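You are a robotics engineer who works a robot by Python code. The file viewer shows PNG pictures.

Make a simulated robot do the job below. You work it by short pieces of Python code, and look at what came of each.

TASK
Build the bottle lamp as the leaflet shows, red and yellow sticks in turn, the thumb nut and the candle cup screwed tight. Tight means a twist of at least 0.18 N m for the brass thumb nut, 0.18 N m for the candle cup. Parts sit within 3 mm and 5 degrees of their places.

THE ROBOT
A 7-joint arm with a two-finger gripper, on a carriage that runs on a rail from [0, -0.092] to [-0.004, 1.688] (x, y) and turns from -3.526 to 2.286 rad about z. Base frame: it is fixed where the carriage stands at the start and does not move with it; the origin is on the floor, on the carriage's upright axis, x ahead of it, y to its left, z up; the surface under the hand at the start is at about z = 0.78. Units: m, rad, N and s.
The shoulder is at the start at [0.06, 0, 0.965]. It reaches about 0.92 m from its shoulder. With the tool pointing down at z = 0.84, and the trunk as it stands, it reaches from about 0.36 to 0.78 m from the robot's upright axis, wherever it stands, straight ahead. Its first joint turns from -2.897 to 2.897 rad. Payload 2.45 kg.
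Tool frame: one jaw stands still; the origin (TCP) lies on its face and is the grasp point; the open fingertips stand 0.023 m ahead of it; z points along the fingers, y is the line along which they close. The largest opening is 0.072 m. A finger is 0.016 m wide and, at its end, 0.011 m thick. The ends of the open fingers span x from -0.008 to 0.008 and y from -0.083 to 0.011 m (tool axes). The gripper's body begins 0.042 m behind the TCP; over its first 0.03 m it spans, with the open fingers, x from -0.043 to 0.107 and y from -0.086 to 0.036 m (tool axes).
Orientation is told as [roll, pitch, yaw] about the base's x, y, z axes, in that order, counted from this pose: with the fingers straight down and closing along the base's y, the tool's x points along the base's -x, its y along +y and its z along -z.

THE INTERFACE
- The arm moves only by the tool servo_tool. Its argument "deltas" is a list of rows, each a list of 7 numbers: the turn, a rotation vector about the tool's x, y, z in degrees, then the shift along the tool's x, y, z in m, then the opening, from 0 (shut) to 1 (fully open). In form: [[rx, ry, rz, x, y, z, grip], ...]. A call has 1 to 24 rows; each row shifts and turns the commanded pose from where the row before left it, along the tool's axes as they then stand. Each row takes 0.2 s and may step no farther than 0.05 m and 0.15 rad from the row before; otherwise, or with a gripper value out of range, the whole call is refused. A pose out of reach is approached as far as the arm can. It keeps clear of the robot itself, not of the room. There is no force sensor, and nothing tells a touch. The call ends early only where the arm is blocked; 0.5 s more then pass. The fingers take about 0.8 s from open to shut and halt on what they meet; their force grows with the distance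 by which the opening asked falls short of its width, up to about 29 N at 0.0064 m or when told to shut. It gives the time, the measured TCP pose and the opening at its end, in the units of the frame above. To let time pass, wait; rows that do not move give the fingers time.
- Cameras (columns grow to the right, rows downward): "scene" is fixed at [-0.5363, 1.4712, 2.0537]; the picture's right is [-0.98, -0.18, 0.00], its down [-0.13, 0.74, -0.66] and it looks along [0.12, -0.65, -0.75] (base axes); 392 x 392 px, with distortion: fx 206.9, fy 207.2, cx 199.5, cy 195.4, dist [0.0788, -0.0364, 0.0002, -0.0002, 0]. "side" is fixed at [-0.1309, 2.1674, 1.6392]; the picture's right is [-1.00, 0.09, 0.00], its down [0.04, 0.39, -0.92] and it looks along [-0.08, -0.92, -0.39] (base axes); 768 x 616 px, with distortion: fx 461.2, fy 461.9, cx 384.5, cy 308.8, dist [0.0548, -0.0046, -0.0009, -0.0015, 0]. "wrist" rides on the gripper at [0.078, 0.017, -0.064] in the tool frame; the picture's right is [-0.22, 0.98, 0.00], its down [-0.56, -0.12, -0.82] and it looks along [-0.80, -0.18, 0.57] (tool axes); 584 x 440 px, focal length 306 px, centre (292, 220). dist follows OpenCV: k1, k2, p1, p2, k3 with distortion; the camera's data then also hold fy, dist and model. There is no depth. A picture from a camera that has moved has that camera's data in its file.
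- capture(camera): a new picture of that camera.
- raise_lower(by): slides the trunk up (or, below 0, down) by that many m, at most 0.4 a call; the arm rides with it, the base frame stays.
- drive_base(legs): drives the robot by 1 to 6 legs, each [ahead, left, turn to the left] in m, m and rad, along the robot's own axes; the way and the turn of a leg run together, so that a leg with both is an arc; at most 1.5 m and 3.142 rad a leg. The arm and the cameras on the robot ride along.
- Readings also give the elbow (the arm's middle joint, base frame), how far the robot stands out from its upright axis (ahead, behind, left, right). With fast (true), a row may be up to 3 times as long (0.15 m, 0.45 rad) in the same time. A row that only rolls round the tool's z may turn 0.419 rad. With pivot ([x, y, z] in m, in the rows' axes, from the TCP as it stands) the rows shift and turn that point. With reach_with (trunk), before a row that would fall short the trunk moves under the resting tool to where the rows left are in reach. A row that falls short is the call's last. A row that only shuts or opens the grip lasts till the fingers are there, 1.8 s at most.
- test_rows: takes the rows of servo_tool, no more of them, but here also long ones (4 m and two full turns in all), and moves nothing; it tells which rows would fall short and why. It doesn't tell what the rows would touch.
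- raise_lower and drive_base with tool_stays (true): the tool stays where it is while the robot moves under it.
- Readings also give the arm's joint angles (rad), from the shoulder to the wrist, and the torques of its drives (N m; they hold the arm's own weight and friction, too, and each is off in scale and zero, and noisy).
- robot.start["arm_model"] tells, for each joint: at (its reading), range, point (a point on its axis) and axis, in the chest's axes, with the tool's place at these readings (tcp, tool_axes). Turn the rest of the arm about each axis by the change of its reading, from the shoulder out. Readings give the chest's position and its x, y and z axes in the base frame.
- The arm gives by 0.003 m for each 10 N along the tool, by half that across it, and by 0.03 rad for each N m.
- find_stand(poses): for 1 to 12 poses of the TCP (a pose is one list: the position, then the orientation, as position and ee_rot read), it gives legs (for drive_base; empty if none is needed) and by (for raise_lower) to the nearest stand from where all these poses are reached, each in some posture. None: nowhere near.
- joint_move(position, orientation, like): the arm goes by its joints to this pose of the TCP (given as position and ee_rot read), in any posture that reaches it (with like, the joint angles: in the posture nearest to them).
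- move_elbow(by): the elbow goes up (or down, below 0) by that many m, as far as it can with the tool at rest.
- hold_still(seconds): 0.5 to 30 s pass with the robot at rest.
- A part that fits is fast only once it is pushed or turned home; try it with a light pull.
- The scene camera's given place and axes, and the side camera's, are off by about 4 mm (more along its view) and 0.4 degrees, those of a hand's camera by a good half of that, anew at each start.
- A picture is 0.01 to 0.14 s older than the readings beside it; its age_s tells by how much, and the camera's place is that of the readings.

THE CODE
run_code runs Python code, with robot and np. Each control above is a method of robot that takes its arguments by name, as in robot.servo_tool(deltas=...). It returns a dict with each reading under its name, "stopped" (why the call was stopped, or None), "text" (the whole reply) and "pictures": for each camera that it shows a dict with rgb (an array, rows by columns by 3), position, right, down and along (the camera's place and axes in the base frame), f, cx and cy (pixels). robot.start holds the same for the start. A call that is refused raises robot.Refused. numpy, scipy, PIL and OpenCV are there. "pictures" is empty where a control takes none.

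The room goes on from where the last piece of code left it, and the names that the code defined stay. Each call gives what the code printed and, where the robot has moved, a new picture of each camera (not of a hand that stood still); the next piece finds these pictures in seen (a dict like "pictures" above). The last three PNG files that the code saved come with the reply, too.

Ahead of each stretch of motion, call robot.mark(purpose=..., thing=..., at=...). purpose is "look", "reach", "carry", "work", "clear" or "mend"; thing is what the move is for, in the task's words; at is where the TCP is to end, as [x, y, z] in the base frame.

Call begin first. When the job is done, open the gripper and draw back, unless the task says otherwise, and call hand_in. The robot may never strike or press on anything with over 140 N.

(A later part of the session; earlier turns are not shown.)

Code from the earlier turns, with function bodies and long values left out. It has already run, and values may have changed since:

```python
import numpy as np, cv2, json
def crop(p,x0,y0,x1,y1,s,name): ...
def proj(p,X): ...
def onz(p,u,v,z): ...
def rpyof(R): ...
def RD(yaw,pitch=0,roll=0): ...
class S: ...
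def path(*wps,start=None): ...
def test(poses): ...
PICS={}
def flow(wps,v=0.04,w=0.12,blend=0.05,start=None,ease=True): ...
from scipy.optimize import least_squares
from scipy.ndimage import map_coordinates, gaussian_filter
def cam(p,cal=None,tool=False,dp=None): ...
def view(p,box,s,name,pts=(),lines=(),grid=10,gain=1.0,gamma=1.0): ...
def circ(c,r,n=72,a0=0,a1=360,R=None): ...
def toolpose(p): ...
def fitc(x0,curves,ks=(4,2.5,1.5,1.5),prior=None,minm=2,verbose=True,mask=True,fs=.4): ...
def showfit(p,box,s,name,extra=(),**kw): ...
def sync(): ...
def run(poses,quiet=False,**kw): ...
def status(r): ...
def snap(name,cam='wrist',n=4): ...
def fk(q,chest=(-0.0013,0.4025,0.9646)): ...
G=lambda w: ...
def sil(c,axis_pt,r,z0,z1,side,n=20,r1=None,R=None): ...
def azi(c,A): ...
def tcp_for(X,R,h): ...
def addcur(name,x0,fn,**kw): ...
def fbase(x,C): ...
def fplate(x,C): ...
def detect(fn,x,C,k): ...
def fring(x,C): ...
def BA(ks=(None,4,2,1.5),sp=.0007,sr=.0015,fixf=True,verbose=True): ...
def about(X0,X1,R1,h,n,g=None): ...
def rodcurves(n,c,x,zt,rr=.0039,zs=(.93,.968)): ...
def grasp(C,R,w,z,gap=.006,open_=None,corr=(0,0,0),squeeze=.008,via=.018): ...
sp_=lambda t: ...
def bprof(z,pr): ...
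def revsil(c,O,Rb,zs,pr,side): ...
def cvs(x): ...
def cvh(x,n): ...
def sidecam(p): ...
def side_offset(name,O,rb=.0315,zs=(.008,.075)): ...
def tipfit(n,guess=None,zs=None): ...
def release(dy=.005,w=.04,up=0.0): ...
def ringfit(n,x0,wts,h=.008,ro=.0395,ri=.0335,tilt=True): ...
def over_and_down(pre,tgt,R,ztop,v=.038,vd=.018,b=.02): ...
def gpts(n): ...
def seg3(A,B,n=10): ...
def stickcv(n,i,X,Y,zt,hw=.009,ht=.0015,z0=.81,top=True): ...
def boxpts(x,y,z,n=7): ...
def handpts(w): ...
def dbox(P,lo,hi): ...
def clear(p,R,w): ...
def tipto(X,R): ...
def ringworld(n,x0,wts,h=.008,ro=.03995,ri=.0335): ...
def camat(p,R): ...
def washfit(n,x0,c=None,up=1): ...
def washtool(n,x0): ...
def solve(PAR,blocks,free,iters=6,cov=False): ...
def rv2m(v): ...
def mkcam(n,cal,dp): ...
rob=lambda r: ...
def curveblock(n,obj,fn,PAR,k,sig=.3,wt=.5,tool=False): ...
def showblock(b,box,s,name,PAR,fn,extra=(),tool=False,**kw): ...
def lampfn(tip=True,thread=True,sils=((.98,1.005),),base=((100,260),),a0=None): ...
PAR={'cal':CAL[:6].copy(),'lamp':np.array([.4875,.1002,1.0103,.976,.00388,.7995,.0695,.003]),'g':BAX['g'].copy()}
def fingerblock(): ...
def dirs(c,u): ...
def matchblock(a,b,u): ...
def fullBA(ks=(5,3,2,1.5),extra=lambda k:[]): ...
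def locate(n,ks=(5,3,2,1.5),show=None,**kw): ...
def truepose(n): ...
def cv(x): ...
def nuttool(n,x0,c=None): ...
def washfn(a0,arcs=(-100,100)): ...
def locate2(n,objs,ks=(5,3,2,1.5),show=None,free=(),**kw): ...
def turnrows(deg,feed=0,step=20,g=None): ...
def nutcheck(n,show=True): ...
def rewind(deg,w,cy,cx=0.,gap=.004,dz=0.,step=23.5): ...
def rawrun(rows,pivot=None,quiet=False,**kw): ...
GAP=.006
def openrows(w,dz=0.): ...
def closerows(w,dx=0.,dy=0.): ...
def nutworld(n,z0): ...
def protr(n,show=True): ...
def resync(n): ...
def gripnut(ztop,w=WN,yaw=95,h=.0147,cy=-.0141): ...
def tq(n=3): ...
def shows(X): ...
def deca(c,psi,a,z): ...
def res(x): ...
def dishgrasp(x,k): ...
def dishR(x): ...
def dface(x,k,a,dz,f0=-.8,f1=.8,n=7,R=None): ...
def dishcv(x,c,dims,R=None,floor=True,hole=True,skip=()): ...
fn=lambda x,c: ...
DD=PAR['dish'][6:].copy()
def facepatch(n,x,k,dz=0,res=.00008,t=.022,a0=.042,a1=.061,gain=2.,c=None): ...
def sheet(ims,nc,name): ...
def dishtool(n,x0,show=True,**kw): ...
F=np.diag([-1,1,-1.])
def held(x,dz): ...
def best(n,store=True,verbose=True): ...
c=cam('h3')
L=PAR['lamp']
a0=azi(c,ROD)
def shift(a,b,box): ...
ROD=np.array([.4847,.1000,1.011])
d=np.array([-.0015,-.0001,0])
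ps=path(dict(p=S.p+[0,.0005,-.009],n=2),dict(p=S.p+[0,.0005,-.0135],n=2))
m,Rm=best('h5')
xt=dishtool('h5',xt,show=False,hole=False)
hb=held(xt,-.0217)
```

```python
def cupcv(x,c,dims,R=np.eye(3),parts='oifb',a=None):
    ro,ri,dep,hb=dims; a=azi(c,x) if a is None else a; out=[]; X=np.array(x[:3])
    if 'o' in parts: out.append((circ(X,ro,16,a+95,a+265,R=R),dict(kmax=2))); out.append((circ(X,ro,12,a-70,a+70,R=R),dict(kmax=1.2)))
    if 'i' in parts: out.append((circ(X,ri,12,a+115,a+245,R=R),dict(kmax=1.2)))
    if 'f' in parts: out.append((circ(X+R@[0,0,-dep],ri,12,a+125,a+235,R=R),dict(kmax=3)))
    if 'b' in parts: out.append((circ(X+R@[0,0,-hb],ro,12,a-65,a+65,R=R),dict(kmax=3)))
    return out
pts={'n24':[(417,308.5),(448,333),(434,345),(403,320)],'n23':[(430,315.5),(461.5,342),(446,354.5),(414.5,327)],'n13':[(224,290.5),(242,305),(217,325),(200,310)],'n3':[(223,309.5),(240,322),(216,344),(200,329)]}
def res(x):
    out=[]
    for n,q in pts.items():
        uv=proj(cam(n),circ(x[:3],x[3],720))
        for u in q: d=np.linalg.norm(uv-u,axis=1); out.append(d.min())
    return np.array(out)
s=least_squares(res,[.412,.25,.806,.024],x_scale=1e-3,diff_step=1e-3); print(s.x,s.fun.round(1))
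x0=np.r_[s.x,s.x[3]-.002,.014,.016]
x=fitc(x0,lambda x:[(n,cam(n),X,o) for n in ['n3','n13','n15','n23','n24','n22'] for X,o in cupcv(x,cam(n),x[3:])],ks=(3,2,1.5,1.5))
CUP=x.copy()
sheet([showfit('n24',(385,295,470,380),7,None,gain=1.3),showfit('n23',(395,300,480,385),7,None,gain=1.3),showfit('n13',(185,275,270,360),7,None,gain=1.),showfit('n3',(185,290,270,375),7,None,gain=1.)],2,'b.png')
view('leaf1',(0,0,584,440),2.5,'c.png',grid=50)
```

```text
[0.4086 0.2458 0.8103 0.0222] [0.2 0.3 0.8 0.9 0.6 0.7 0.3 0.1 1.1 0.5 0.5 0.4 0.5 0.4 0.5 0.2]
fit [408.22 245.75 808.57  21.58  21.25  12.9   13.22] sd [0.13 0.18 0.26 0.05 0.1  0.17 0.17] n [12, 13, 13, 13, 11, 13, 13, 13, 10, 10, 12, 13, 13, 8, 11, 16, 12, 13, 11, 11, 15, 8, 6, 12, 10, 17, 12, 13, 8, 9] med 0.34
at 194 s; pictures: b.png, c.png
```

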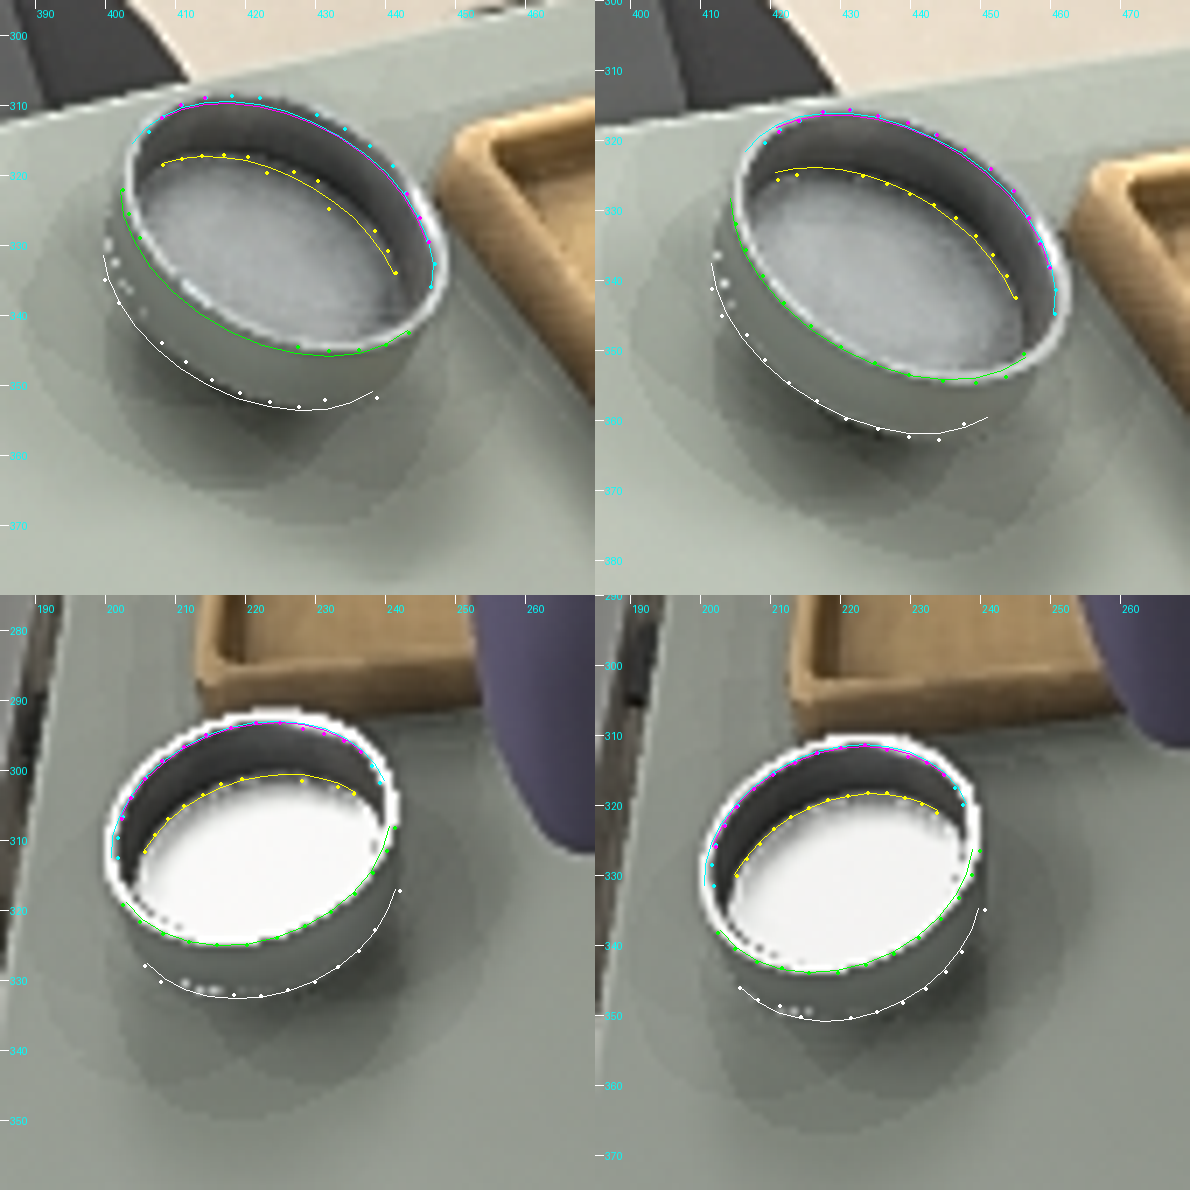

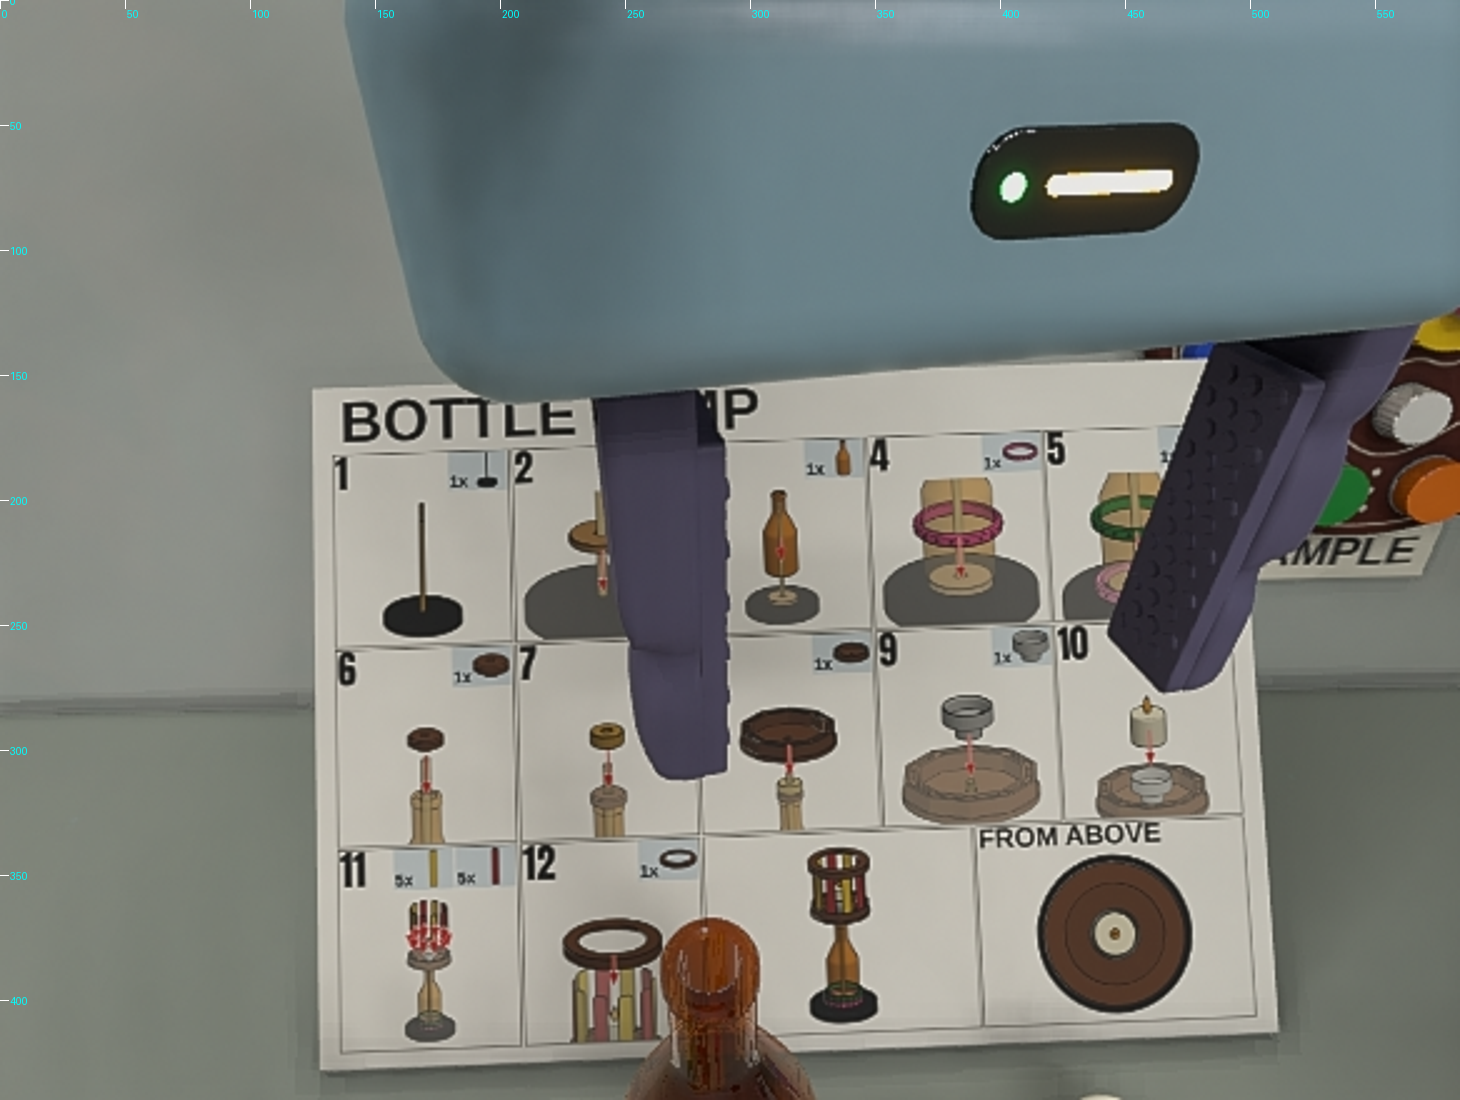

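```python
LAMPTOP=[1.017]
def dcyl(P,r,z0,z1):
    dr=np.maximum(np.hypot(P[:,0]-ROD[0],P[:,1]-ROD[1])-r,0); dz=np.maximum(np.maximum(z0-P[:,2],P[:,2]-z1),0); return np.hypot(dr,dz).min()
def clamp(p,R,w):
    P=p+handpts(w)@R.T; return round(min(dcyl(P,.0635,.995,LAMPTOP[0]),dcyl(P,.04,.78,.995),dcyl(P,.07,.78,.801)),4)
WC=.045; Rc=RD(60); Cc=np.array([.4083,.2465,0]); hovc=Cc+[0,0,.809+.023+.017]+Rc@[0,WC/2+GAP,0]
pre=release(dy=.004,w=.022)
ps=flow([dict(p=pre[-1][0]+[0,0,.04],b=.015),dict(p=[.41,.25,1.04],R=RD(22),g=G(.045),b=.05),dict(p=hovc+[0,0,.05],R=RD(55),g=G(.058),b=.03),dict(p=hovc,R=Rc)],v=.036,w=.125,start=pre[-1])
for p,R,g in ps: print(p.round(3),np.degrees(rpyof(R)).round(0),round(g*.072,3),clamp(p,R,g*.072))
test(pre+ps)
```

```text
[0.495 0.162 1.043] [  0.   0. -10.] 0.022 0.0032
[0.485 0.172 1.063] [ 0.  0. -6.] 0.025 0.0233
[0.467 0.191 1.058] [0. 0. 0.] 0.03 0.0177
[0.45  0.209 1.052] [0. 0. 7.] 0.034 0.0122
[0.432 0.227 1.045] [ 0.  0. 14.] 0.039 0.0187
[0.418 0.24  1.033] [ 0.  0. 21.] 0.043 0.0322
[0.407 0.25  1.014] [ 0.  0. 27.] 0.047 0.0421
[0.4   0.254 0.989] [ 0.  0. 34.] 0.05 0.0287
[0.395 0.256 0.96 ] [ 0.  0. 41.] 0.052 0.0279
[0.39  0.258 0.931] [ 0.  0. 47.] 0.055 0.0319
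[0.385 0.26  0.9  ] [ 0.  0. 54.] 0.057 0.0423
[0.384 0.261 0.866] [ 0.  0. 58.] 0.058 0.0634
[0.384 0.261 0.849] [ 0.  0. 60.] 0.058 0.0593
every row is in reach
at 194 s; pictures: scene, wrist, side
```

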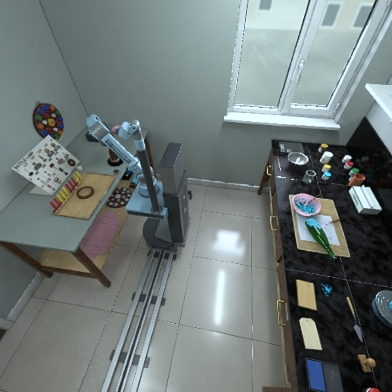

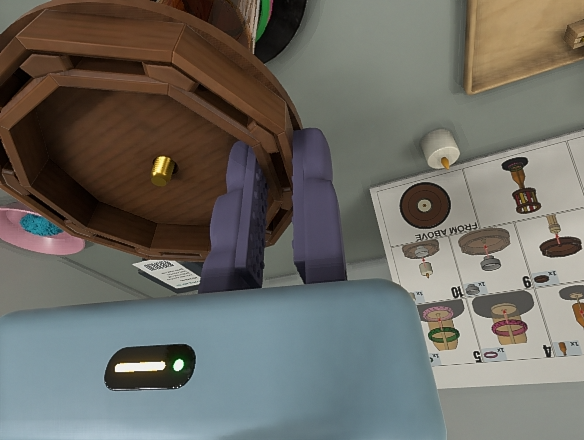

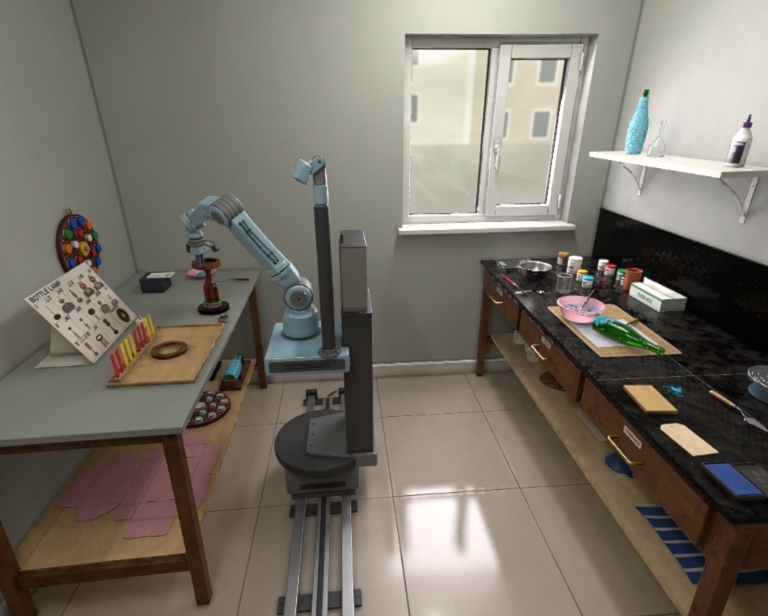

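```python
ps=flow([dict(p=pre[-1][0]+[0,0,.045],b=.015),dict(p=[.405,.255,1.06],R=RD(22),g=G(.045),b=.05),dict(p=hovc+[0,0,.05],R=RD(55),g=G(.058),b=.03),dict(p=hovc,R=Rc)],v=.036,w=.125,start=pre[-1])
print([clamp(p,R,g*.072) for p,R,g in ps])
robot.mark(purpose="clear",thing="wooden dish",at=[0.495,0.162,1.07])
run(pre+ps[:2],quiet=True) if False else run(pre,quiet=True)
robot.mark(purpose="reach",thing="candle cup",at=[float(v) for v in hovc-[0,0,.028]])
r=run(ps); snap('c1'); m,Rm=best('c1')
view('c1',(270,220,470,420),5,'a.png',gain=1.3,lines=[proj(cam('c1'),X) for X,o in cupcv(CUP,cam('c1'),[.0225,.0205,.013,.014])])
```

```text
[np.float64(0.0036), np.float64(0.0301), np.float64(0.0279), np.float64(0.0256), np.float64(0.0309), np.float64(0.0392), np.float64(0.0478), np.float64(0.0398), np.float64(0.0309), np.float64(0.0336), np.float64(0.0421), np.float64(0.0634), np.float64(0.0593)]
t 198.6 stop None p [0.3827 0.2621 0.8476] rpy [ 0.17  0.08 59.79] w 0.0582 | err [-0.9  1.3 -1.4] [ 0.02  0.19 -0.21] | vs accumulated [-0.9  1.3 -1.4] [ 0.02  0.19 -0.21]
   q [-0.002, 0.475, -0.504, 2.351, 0.428, 0.497, -2.138] tau [1.2, -14.77, -1.2, -3.59, -0.06, -0.13, 0.03] chest z 0.9644
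sources-mean [[0.2, 1.1, -0.0], [-0.3, -1.0, 0.2], [0.1, -0.1, -0.2]] best [0.3825 0.2609 0.8477] err [-1.1  0.2 -1.3] [ 0.03  0.22 -0.21]
at 199 s; pictures: scene, wrist, side, a.png
```

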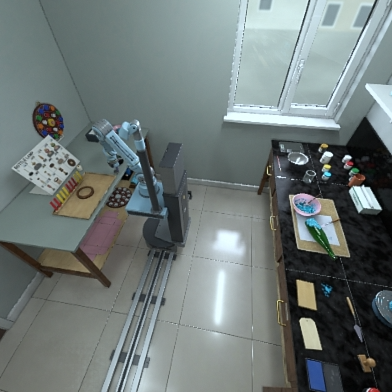

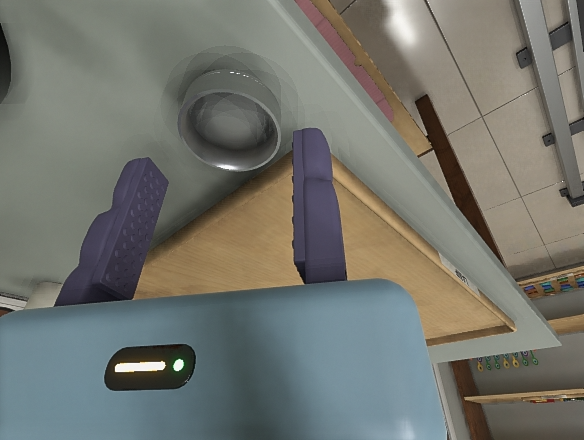

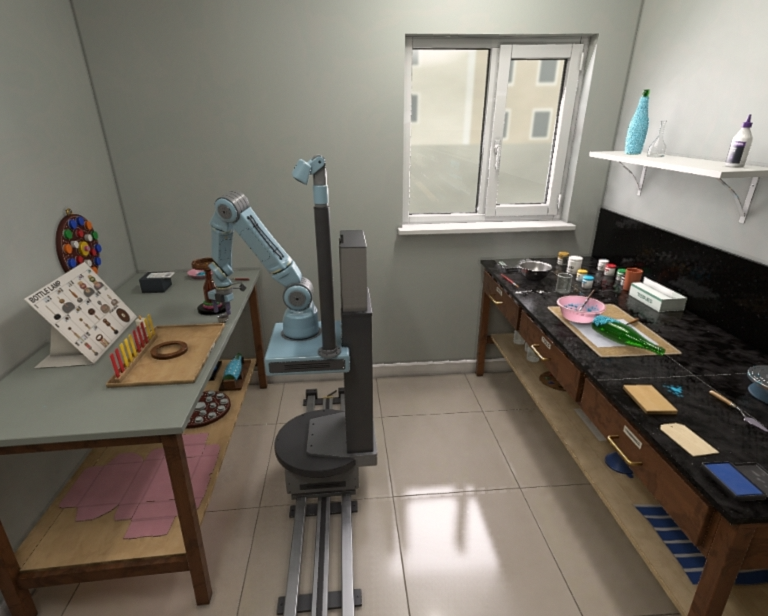

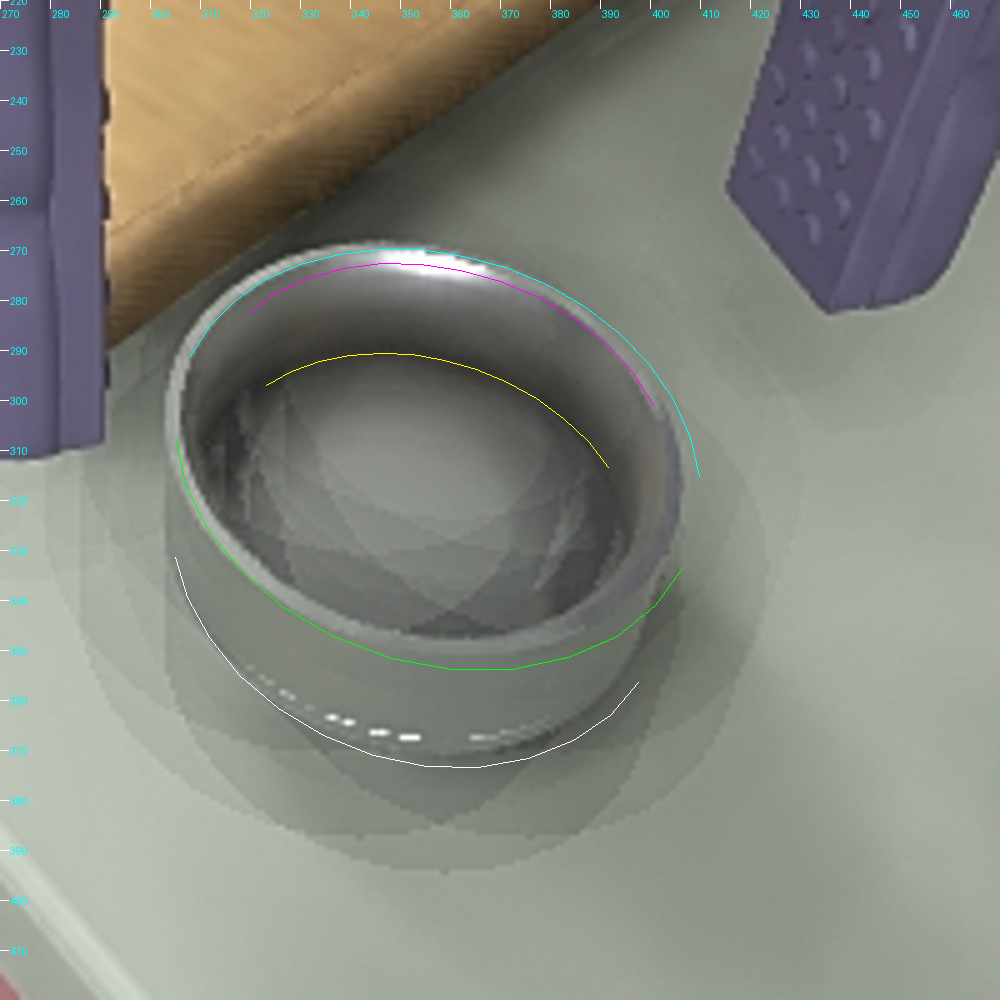

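```python
pts['c1']=[(302.8,300),(310,282),(325,271.5),(345,268),(370,272),(392,287),(404,303),(406.5,320),(401,336),(388,347),(365,351),(340,346),(320,333.5),(307,316)]
def res(x):
    out=[]
    for n,q in pts.items():
        uv=proj(cam(n),circ(x[:3],x[3],180)); t=np.gradient(uv,axis=0); t/=np.linalg.norm(t,axis=1)[:,None]
        for u in q: d=uv-u; i=np.argmin((d**2).sum(1)); out.append(d[i,0]*t[i,1]-d[i,1]*t[i,0])
    return np.array(out)
s=least_squares(res,[.408,.247,.809,.0222],x_scale=1e-3); print(s.x,s.fun.round(1))
c=cam('c1'); X=s.x
view('c1',(290,255,420,385),8,'a.png',gain=1.5,lines=[proj(c,circ(X[:3],X[3])),proj(c,circ(X[:3],X[3]-.0017)),proj(c,circ(X[:3]-[0,0,.014],X[3]))],pts=[np.array(pts['c1'])])
view('c1',(290,255,420,385),8,'b.png',gain=1.7,gamma=1.6)
print(onz(c,290,289,.781),onz(c,251,284,.797))
```

```text
[0.4081 0.2469 0.8092 0.0223] [-0.2 -0.8 -0.8 -0.5 -0.6 -1.3  0.3  0.3  0.9  0.7  0.6  0.1  0.3  0.6  0.7 -0.1  0.7  1.1  0.9  0.1  0.2 -1.3 -0.6 -0.5  0.7  1.3  0.  -0.6 -1.1 -0.9]
[0.4099 0.2914 0.781 ] [0.3876 0.2971 0.797 ]
at 199 s; pictures: a.png, b.png
```

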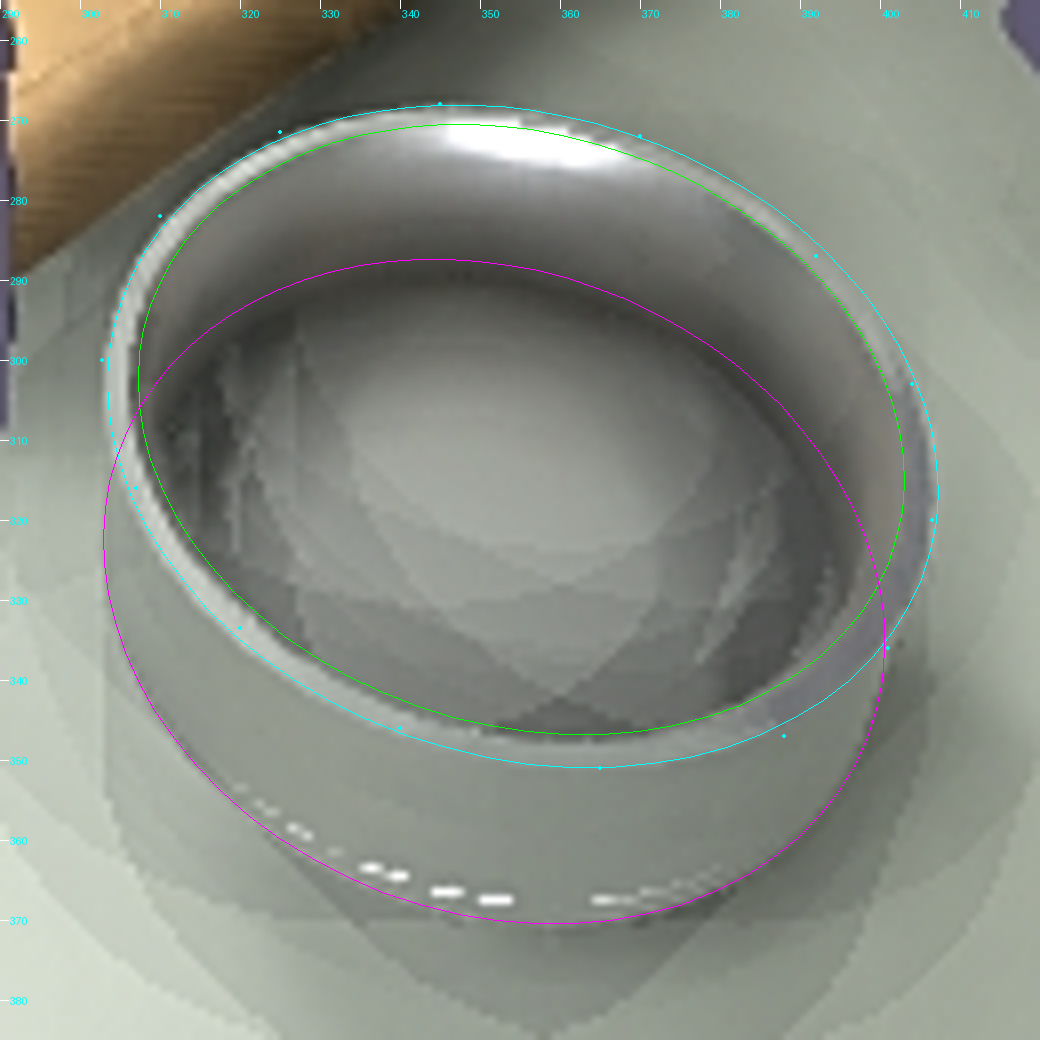

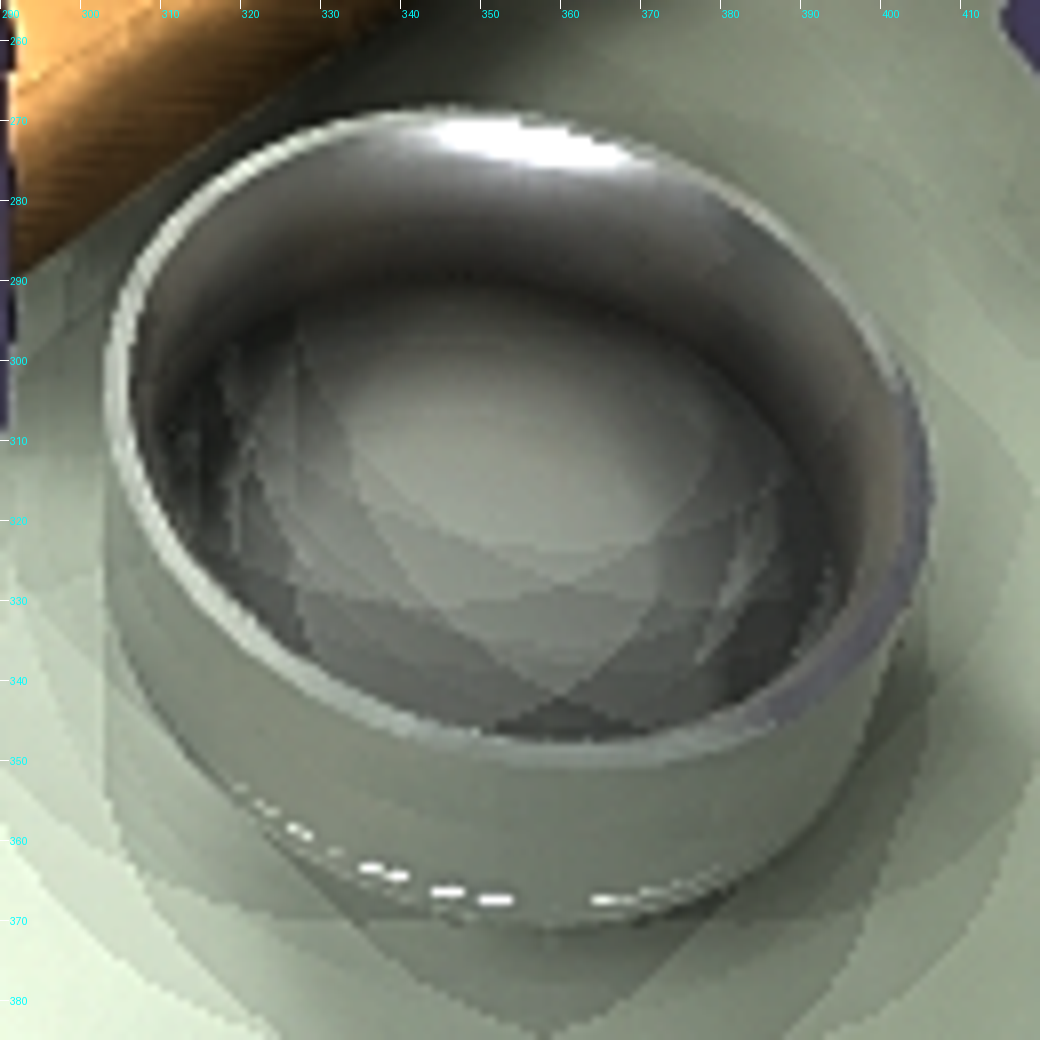

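```python
CUP=s.x.copy(); WC=2*CUP[3]
corr=S.p-m; print(corr); corr[:2]*=.8
ps=grasp(CUP,Rc,WC,CUP[2]-.0115+.023,open_=.058,corr=corr,via=.012)
r=run(ps); snap('c2'); m,Rm=best('c2')
def uptool(n):
    c=cam(n,tool=True); return dict(c,position=F@c['position'],right=F@c['right'],down=F@c['down'],along=F@c['along'])
c=uptool('c2'); X=np.array([0,-.0221,-.0115])
view('c2',(280,215,430,350),7,'a.png',gain=1.6,gamma=1.3,lines=[proj(c,circ(X,.0223))])
```

```text
[ 0.0011 -0.0002  0.0013]
t 200.8 stop None p [0.3903 0.2585 0.8232] rpy [-0.02 -0.03 59.81] w 0.0445 | err [1.2 0.3 1.2] [ 0.02 -0.03 -0.19] | vs accumulated [1.2 0.3 1.2] [ 0.02 -0.03 -0.19]
   q [0.08, 0.536, -0.412, 2.344, 0.513, 0.421, -2.18] tau [0.63, -16.88, -1.31, -3.46, -0.16, -0.07, -0.03] chest z 0.9643
sources-mean [[1.1, 0.6, 0.7], [-0.3, -0.6, -0.5], [-1.1, -0.1, -0.3]] best [0.3892 0.2579 0.8226] err [ 0.1 -0.4  0.6] [ 0.09 -0.04 -0.13]
at 201 s; pictures: scene, wrist, side, a.png
```

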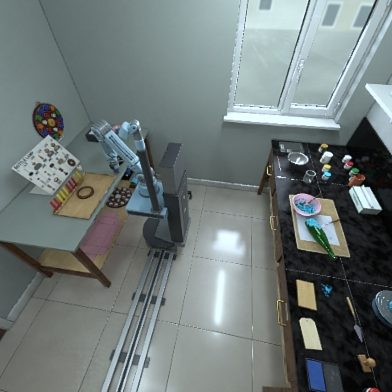

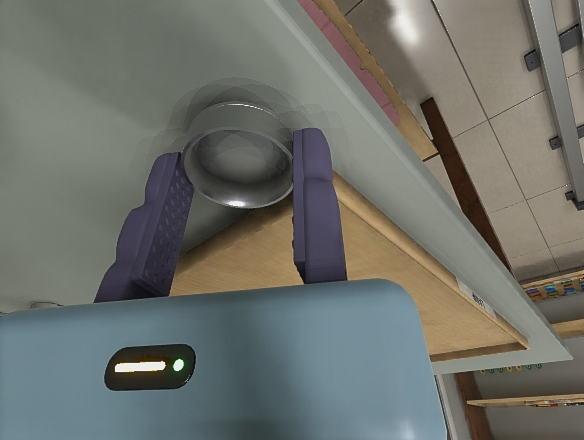

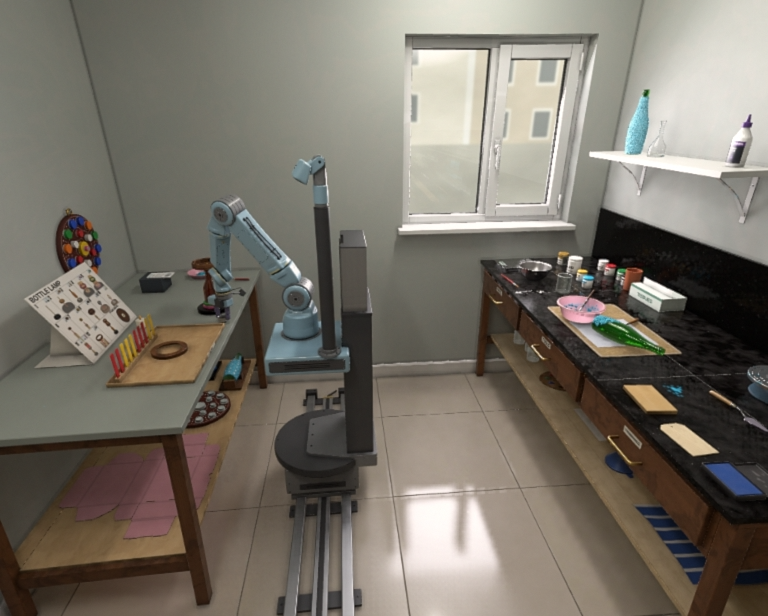

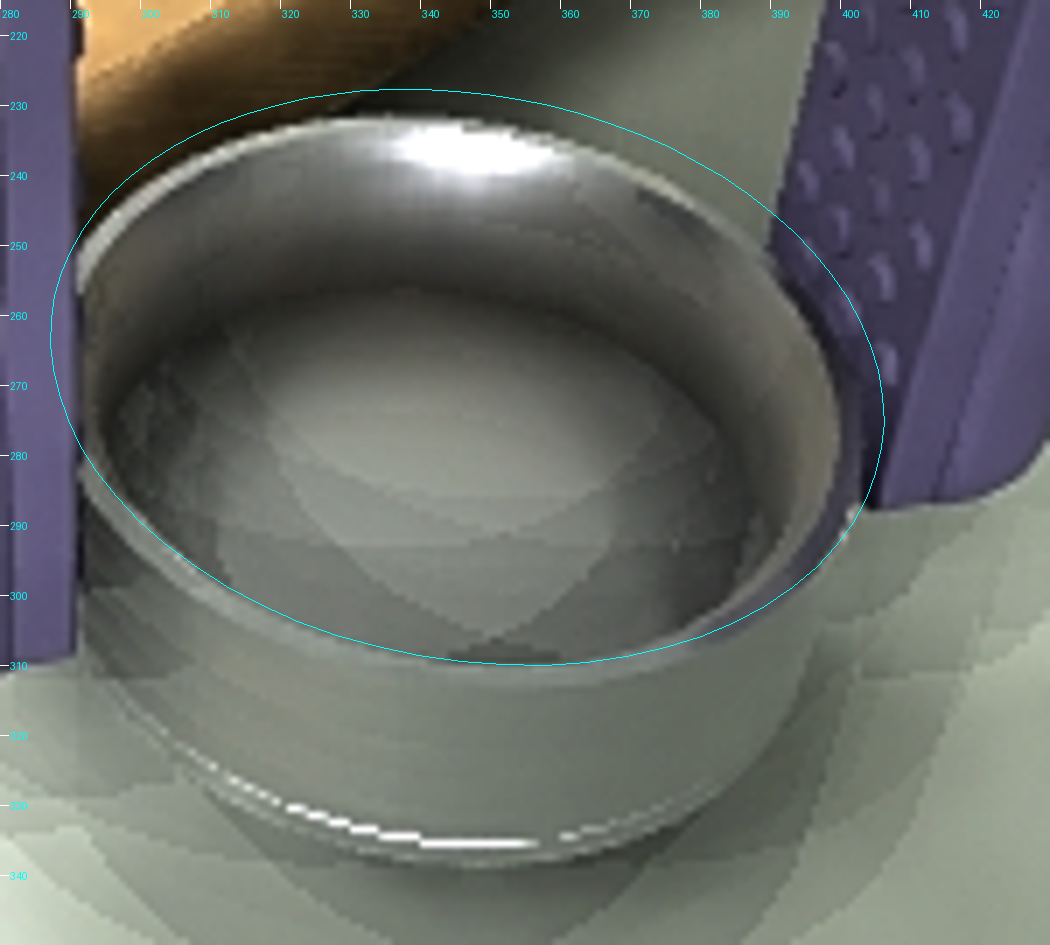

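```python
def rimcv(x,c,ro=.0223,ri=.0209,R=np.eye(3)):
    a=azi(c,x); X=np.array(x[:3])
    return [(circ(X,ro,20,a+120,a+255,R=R),dict(kmax=1.5,mask=False)),(circ(X,ri,20,a-50,a+80,R=R),dict(kmax=1.5,mask=False)),(circ(X+R@[0,0,-.0143],ro,16,a-50,a+70,R=R),dict(kmax=2,mask=False))]
def cuptool(n,x0,show=True):
    c=uptool(n)
    x=fitc(x0,lambda x:[(n,c,X,o) for X,o in rimcv(x,c)],ks=(1.5,1.5,1.5,1),prior=lambda x:[(x[1]+.0221)/.0003])
    if show: showfit(n,(280,215,430,350),7,'a.png',gain=1.6,gamma=1.3)
    return x
xc=cuptool('c2',[0,-.0221,-.0138])
hc=F@(xc+[0,0,-.0292]); RL=RD(97)
tgt=tcp_for([ROD[0]+.0003,ROD[1]+.0002,1.011+.006],RL,hc); print(tgt)
ps=over_and_down([dict(p=S.p+[0,0,.06],R=RD(63),b=.03),dict(p=[.395,.235,1.085],R=RD(80),b=.06)],tgt,RL,tgt[2]+.028,v=.038,b=.018)
for p,R,g in ps: print(p.round(3),np.degrees(rpyof(R)).round(0),clamp(p,R,.045),round(dcyl(np.vstack([circ(p+R@hc,.012),circ(p+R@hc+[0,0,.014],.023)]),.0604,.995,1.017),4))
test(ps)
```

```text
fit [  0.85 -21.99 -14.24] sd [0.09 0.07 0.11] n [18, 19, 17] med 0.21
[0.4633 0.0967 1.0604]
[0.389 0.258 0.841] [ 0.  0. 61.] 0.0607 0.2015
[0.389 0.258 0.879] [ 0.  0. 63.] 0.0561 0.1677
[0.39  0.254 0.916] [ 0.  0. 66.] 0.0373 0.1347
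[0.391 0.25  0.954] [ 0.  0. 69.] 0.0357 0.1043
[0.392 0.246 0.992] [ 0.  0. 72.] 0.0384 0.0805
[0.393 0.241 1.029] [ 0.  0. 75.] 0.0595 0.07
[0.399 0.229 1.064] [ 0.  0. 79.] 0.0549 0.0601
[0.412 0.2   1.084] [ 0.  0. 84.] 0.0495 0.045
[0.429 0.167 1.087] [ 0.  0. 88.] 0.0467 0.0264
[0.446 0.133 1.088] [ 0.  0. 93.] 0.0475 0.0271
[0.462 0.099 1.084] [ 0.  0. 97.] 0.0445 0.0241
[0.463 0.097 1.066] [ 0.  0. 97.] 0.0264 0.006
[0.463 0.097 1.06 ] [ 0.  0. 97.] 0.0204 0.0
every row is in reach
at 201 s; pictures: scene, wrist, side, a.png
```

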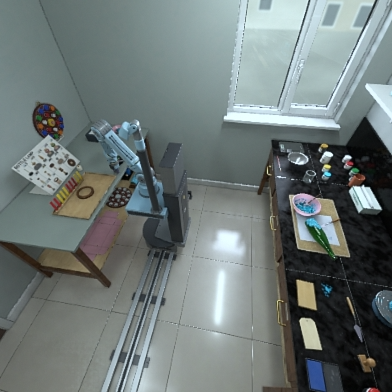

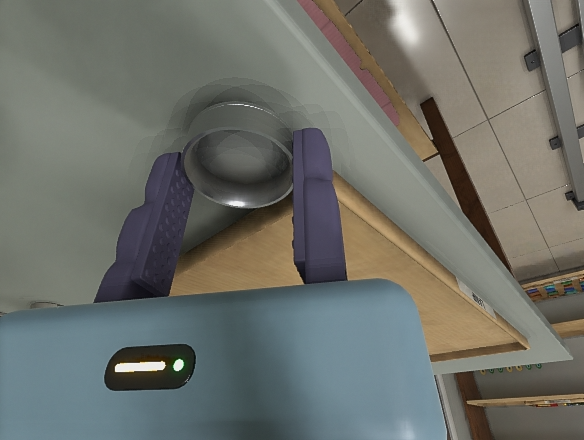

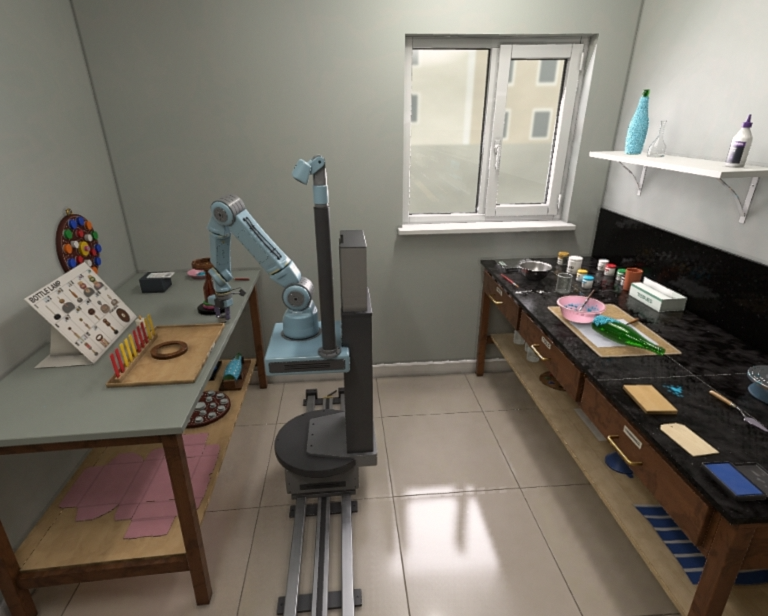

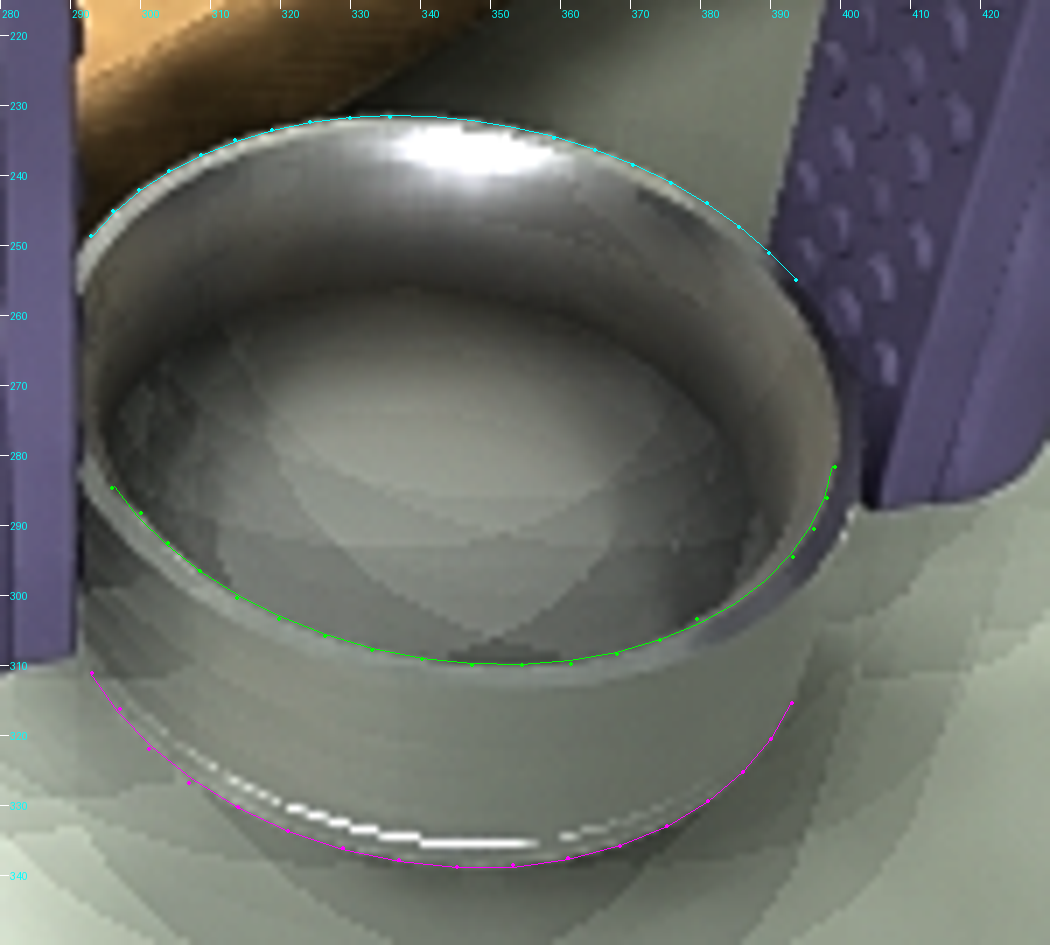

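```python
robot.mark(purpose="carry",thing="candle cup",at=[float(v) for v in tgt-[0,0,.013]])
r=run(ps); snap('c3'); m,Rm=best('c3')
xc=cuptool('c3',xc,show=False)
def dishworld(n,x0,c=None,ks=(4,2.5,1.5,1.5),ex=(),tilt=.003,**kw):
    c=c or cam(n)
    x=fitc(x0,lambda x:[(n,c,X,dict(o,ex=ex)) for X,o in dishcv(x,c,DD,hole=False,**kw)],ks=ks,prior=lambda x:x[3:5]/tilt*.3,verbose=False)
    print('dish',(x[:3]*1000).round(2),np.degrees(x[3:]).round(2),'n',sum(o[2].sum() for o in fitc.obs)); return x
XD=np.array([ROD[0],ROD[1],1.0168,0,0,np.radians(8.1)])
c=cam('c3'); view('c3',(200,200,500,440),4,'a.png',gain=1.6,lines=[proj(c,X) for X,o in dishcv(XD,c,DD,hole=False)])
```

```text
t 203.9 stop None p [0.4619 0.0985 1.0617] rpy [ 0.    0.06 96.8 ] w 0.0445 | err [-1.4  1.9  1.3] [-0.06 -0.   -0.2 ] | vs accumulated [-1.4  1.9  1.3] [-0.06 -0.   -0.2 ]
   q [0.328, 0.421, -0.457, 1.552, -0.218, 1.438, -2.92] tau [0.99, -18.52, -1.35, -8.21, -0.04, 0.03, -0.02] chest z 0.9643
sources-mean [[-0.4, 0.7, 0.2], [0.3, -0.3, -0.4], [0.1, -0.5, 0.2]] best [0.4623 0.0978 1.0615] err [-1.   1.1  1.1] [-0.02 -0.01 -0.19]
fit [  0.72 -21.97 -14.08] sd [0.1  0.07 0.11] n [21, 20, 13] med 0.21
at 204 s; pictures: scene, wrist, side, a.png
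```

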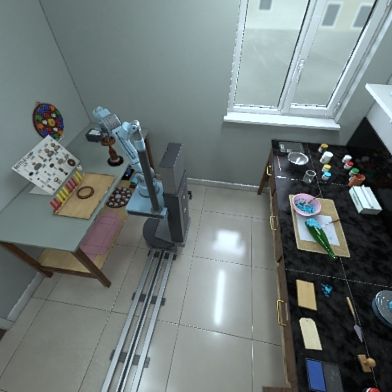

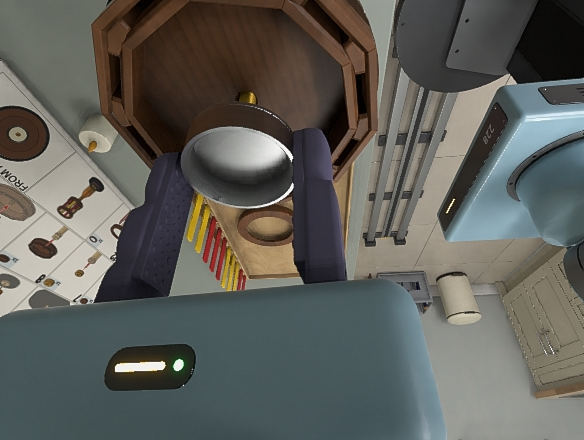

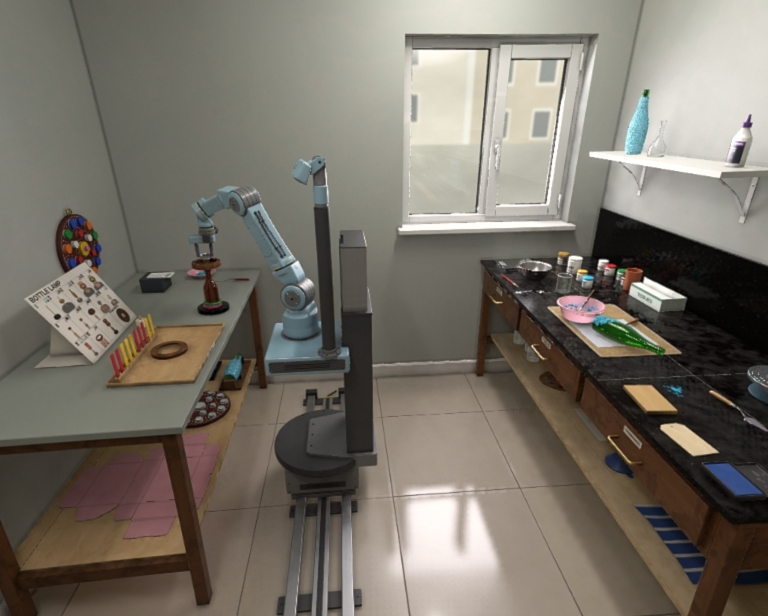

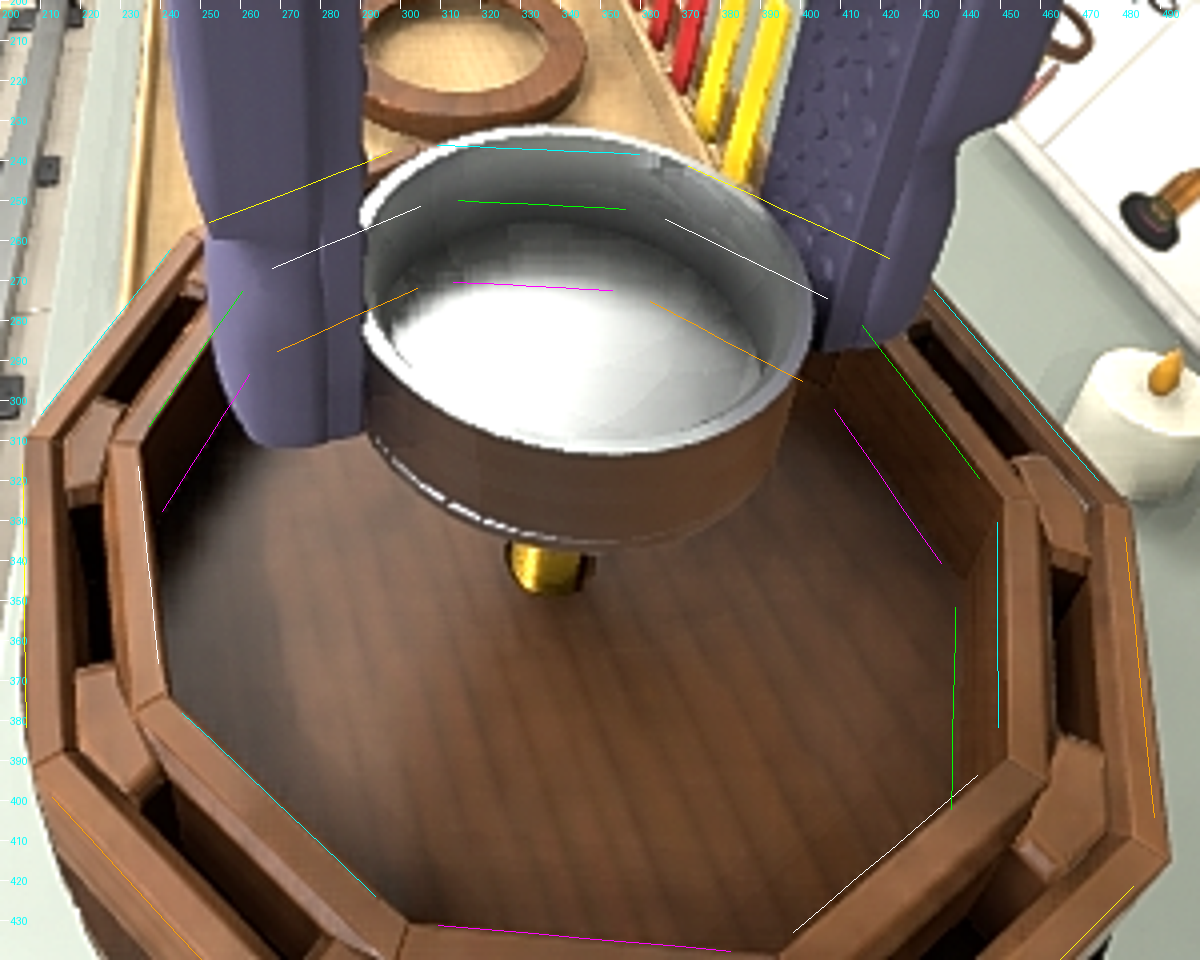

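```python
EXC=((286,225,408,342),)
XD=dishworld('c3',XD,ex=EXC)
showfit('c3',(200,200,500,440),4,'a.png',gain=1.6)
print('rod now by dish',XD[:2]*1000, 'cup bottom',(m+Rm@F@(xc+[0,0,-.0292]))*1000)
view('c3',(315,325,360,360),20,'b.png',gain=1.6,lines=[proj(c,circ([XD[0],XD[1],XD[2]-.016],.0049))]+[proj(c,sil(c,ROD,.00386,1.0,1.008,s_,4)) for s_ in (1,-1)])
```

```text
Traceback (most recent call last):
  File "code126", line 2, in <module>
    XD=dishworld('c3',XD,ex=EXC)
  File "code125", line 6, in dishworld
    x=fitc(x0,lambda x:[(n,c,X,dict(o,ex=ex)) for X,o in dishcv(x,c,DD,hole=False,**kw)],ks=ks,prior=lambda x:x[3:5]/tilt*.3,verbose=False)
  File "code12", line 19, in fitc
    s=least_squares(f,x,x_scale=1e-3,loss='cauchy',f_scale=fs); x=s.x
ValueError: could not broadcast input array from shape (74,) into shape (81,)
at 204 s; pictures: none, as the robot has not moved
```

```python
def dishcv(x,c,dims,R=None,floor=True,hole=True,skip=(),x0=None):
    ao,ai,dep,rh=dims; out=[]; R=dishR(x) if R is None else R
    xx=x if x0 is None else x0; cl=dishR(xx).T@(c['position']-xx[:3])
    for k in range(10):
        if k in skip: continue
        th=np.radians(36*k); d=cl[0]*np.cos(th)+cl[1]*np.sin(th)
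        out.append((dface(x,k,ao,0,R=R),dict(kmax=4)))
        out.append((dface(x,k,ai,0,R=R),dict(kmax=4)))
        if floor and d<ai-.035: out.append((dface(x,k,ai,-dep,R=R),dict(kmax=3)))
    if hole:
        a=np.degrees(np.arctan2(cl[1],cl[0])); out.append((circ(np.array(x[:3])+R@[0,0,-dep],rh,12,a-120,a+120,R=R),dict(kmax=2.5,tang=.4)))
    return out
def dishworld(n,x0,c=None,ks=(4,2.5,1.5,1.5),ex=(),tilt=.003,**kw):
    c=c or cam(n); x0=np.array(x0,float)
    x=fitc(x0,lambda x:[(n,c,X,dict(o,ex=ex)) for X,o in dishcv(x,c,DD,hole=False,x0=x0,**kw)],ks=ks,prior=lambda x:x[3:5]/tilt*.3,verbose=False)
    print('dish',(x[:3]*1000).round(2),np.degrees(x[3:]).round(2),'n',sum(o[2].sum() for o in fitc.obs)); return x
XD=dishworld('c3',XD+[.001,0,0,0,0,0],ex=EXC)
showfit('c3',(200,200,500,440),4,'a.png',gain=1.6)
print('rod now by dish',XD[:2]*1000, 'cup bottom',(m+Rm@F@(xc+[0,0,-.0292]))*1000)
view('c3',(315,325,360,360),20,'b.png',gain=1.6,lines=[proj(c,circ([XD[0],XD[1],XD[2]-.016],.0049))]+[proj(c,sil(c,ROD,.00386,1.0,1.008,s_,4)) for s_ in (1,-1)])
```

```text
dish [ 485.06   99.46 1017.53] [-0.13 -0.11  8.  ] n 79
rod now by dish [485.0558  99.4643] cup bottom [ 484.0528  101.1232 1018.2208]
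at 204 s; pictures: a.png, b.png
```

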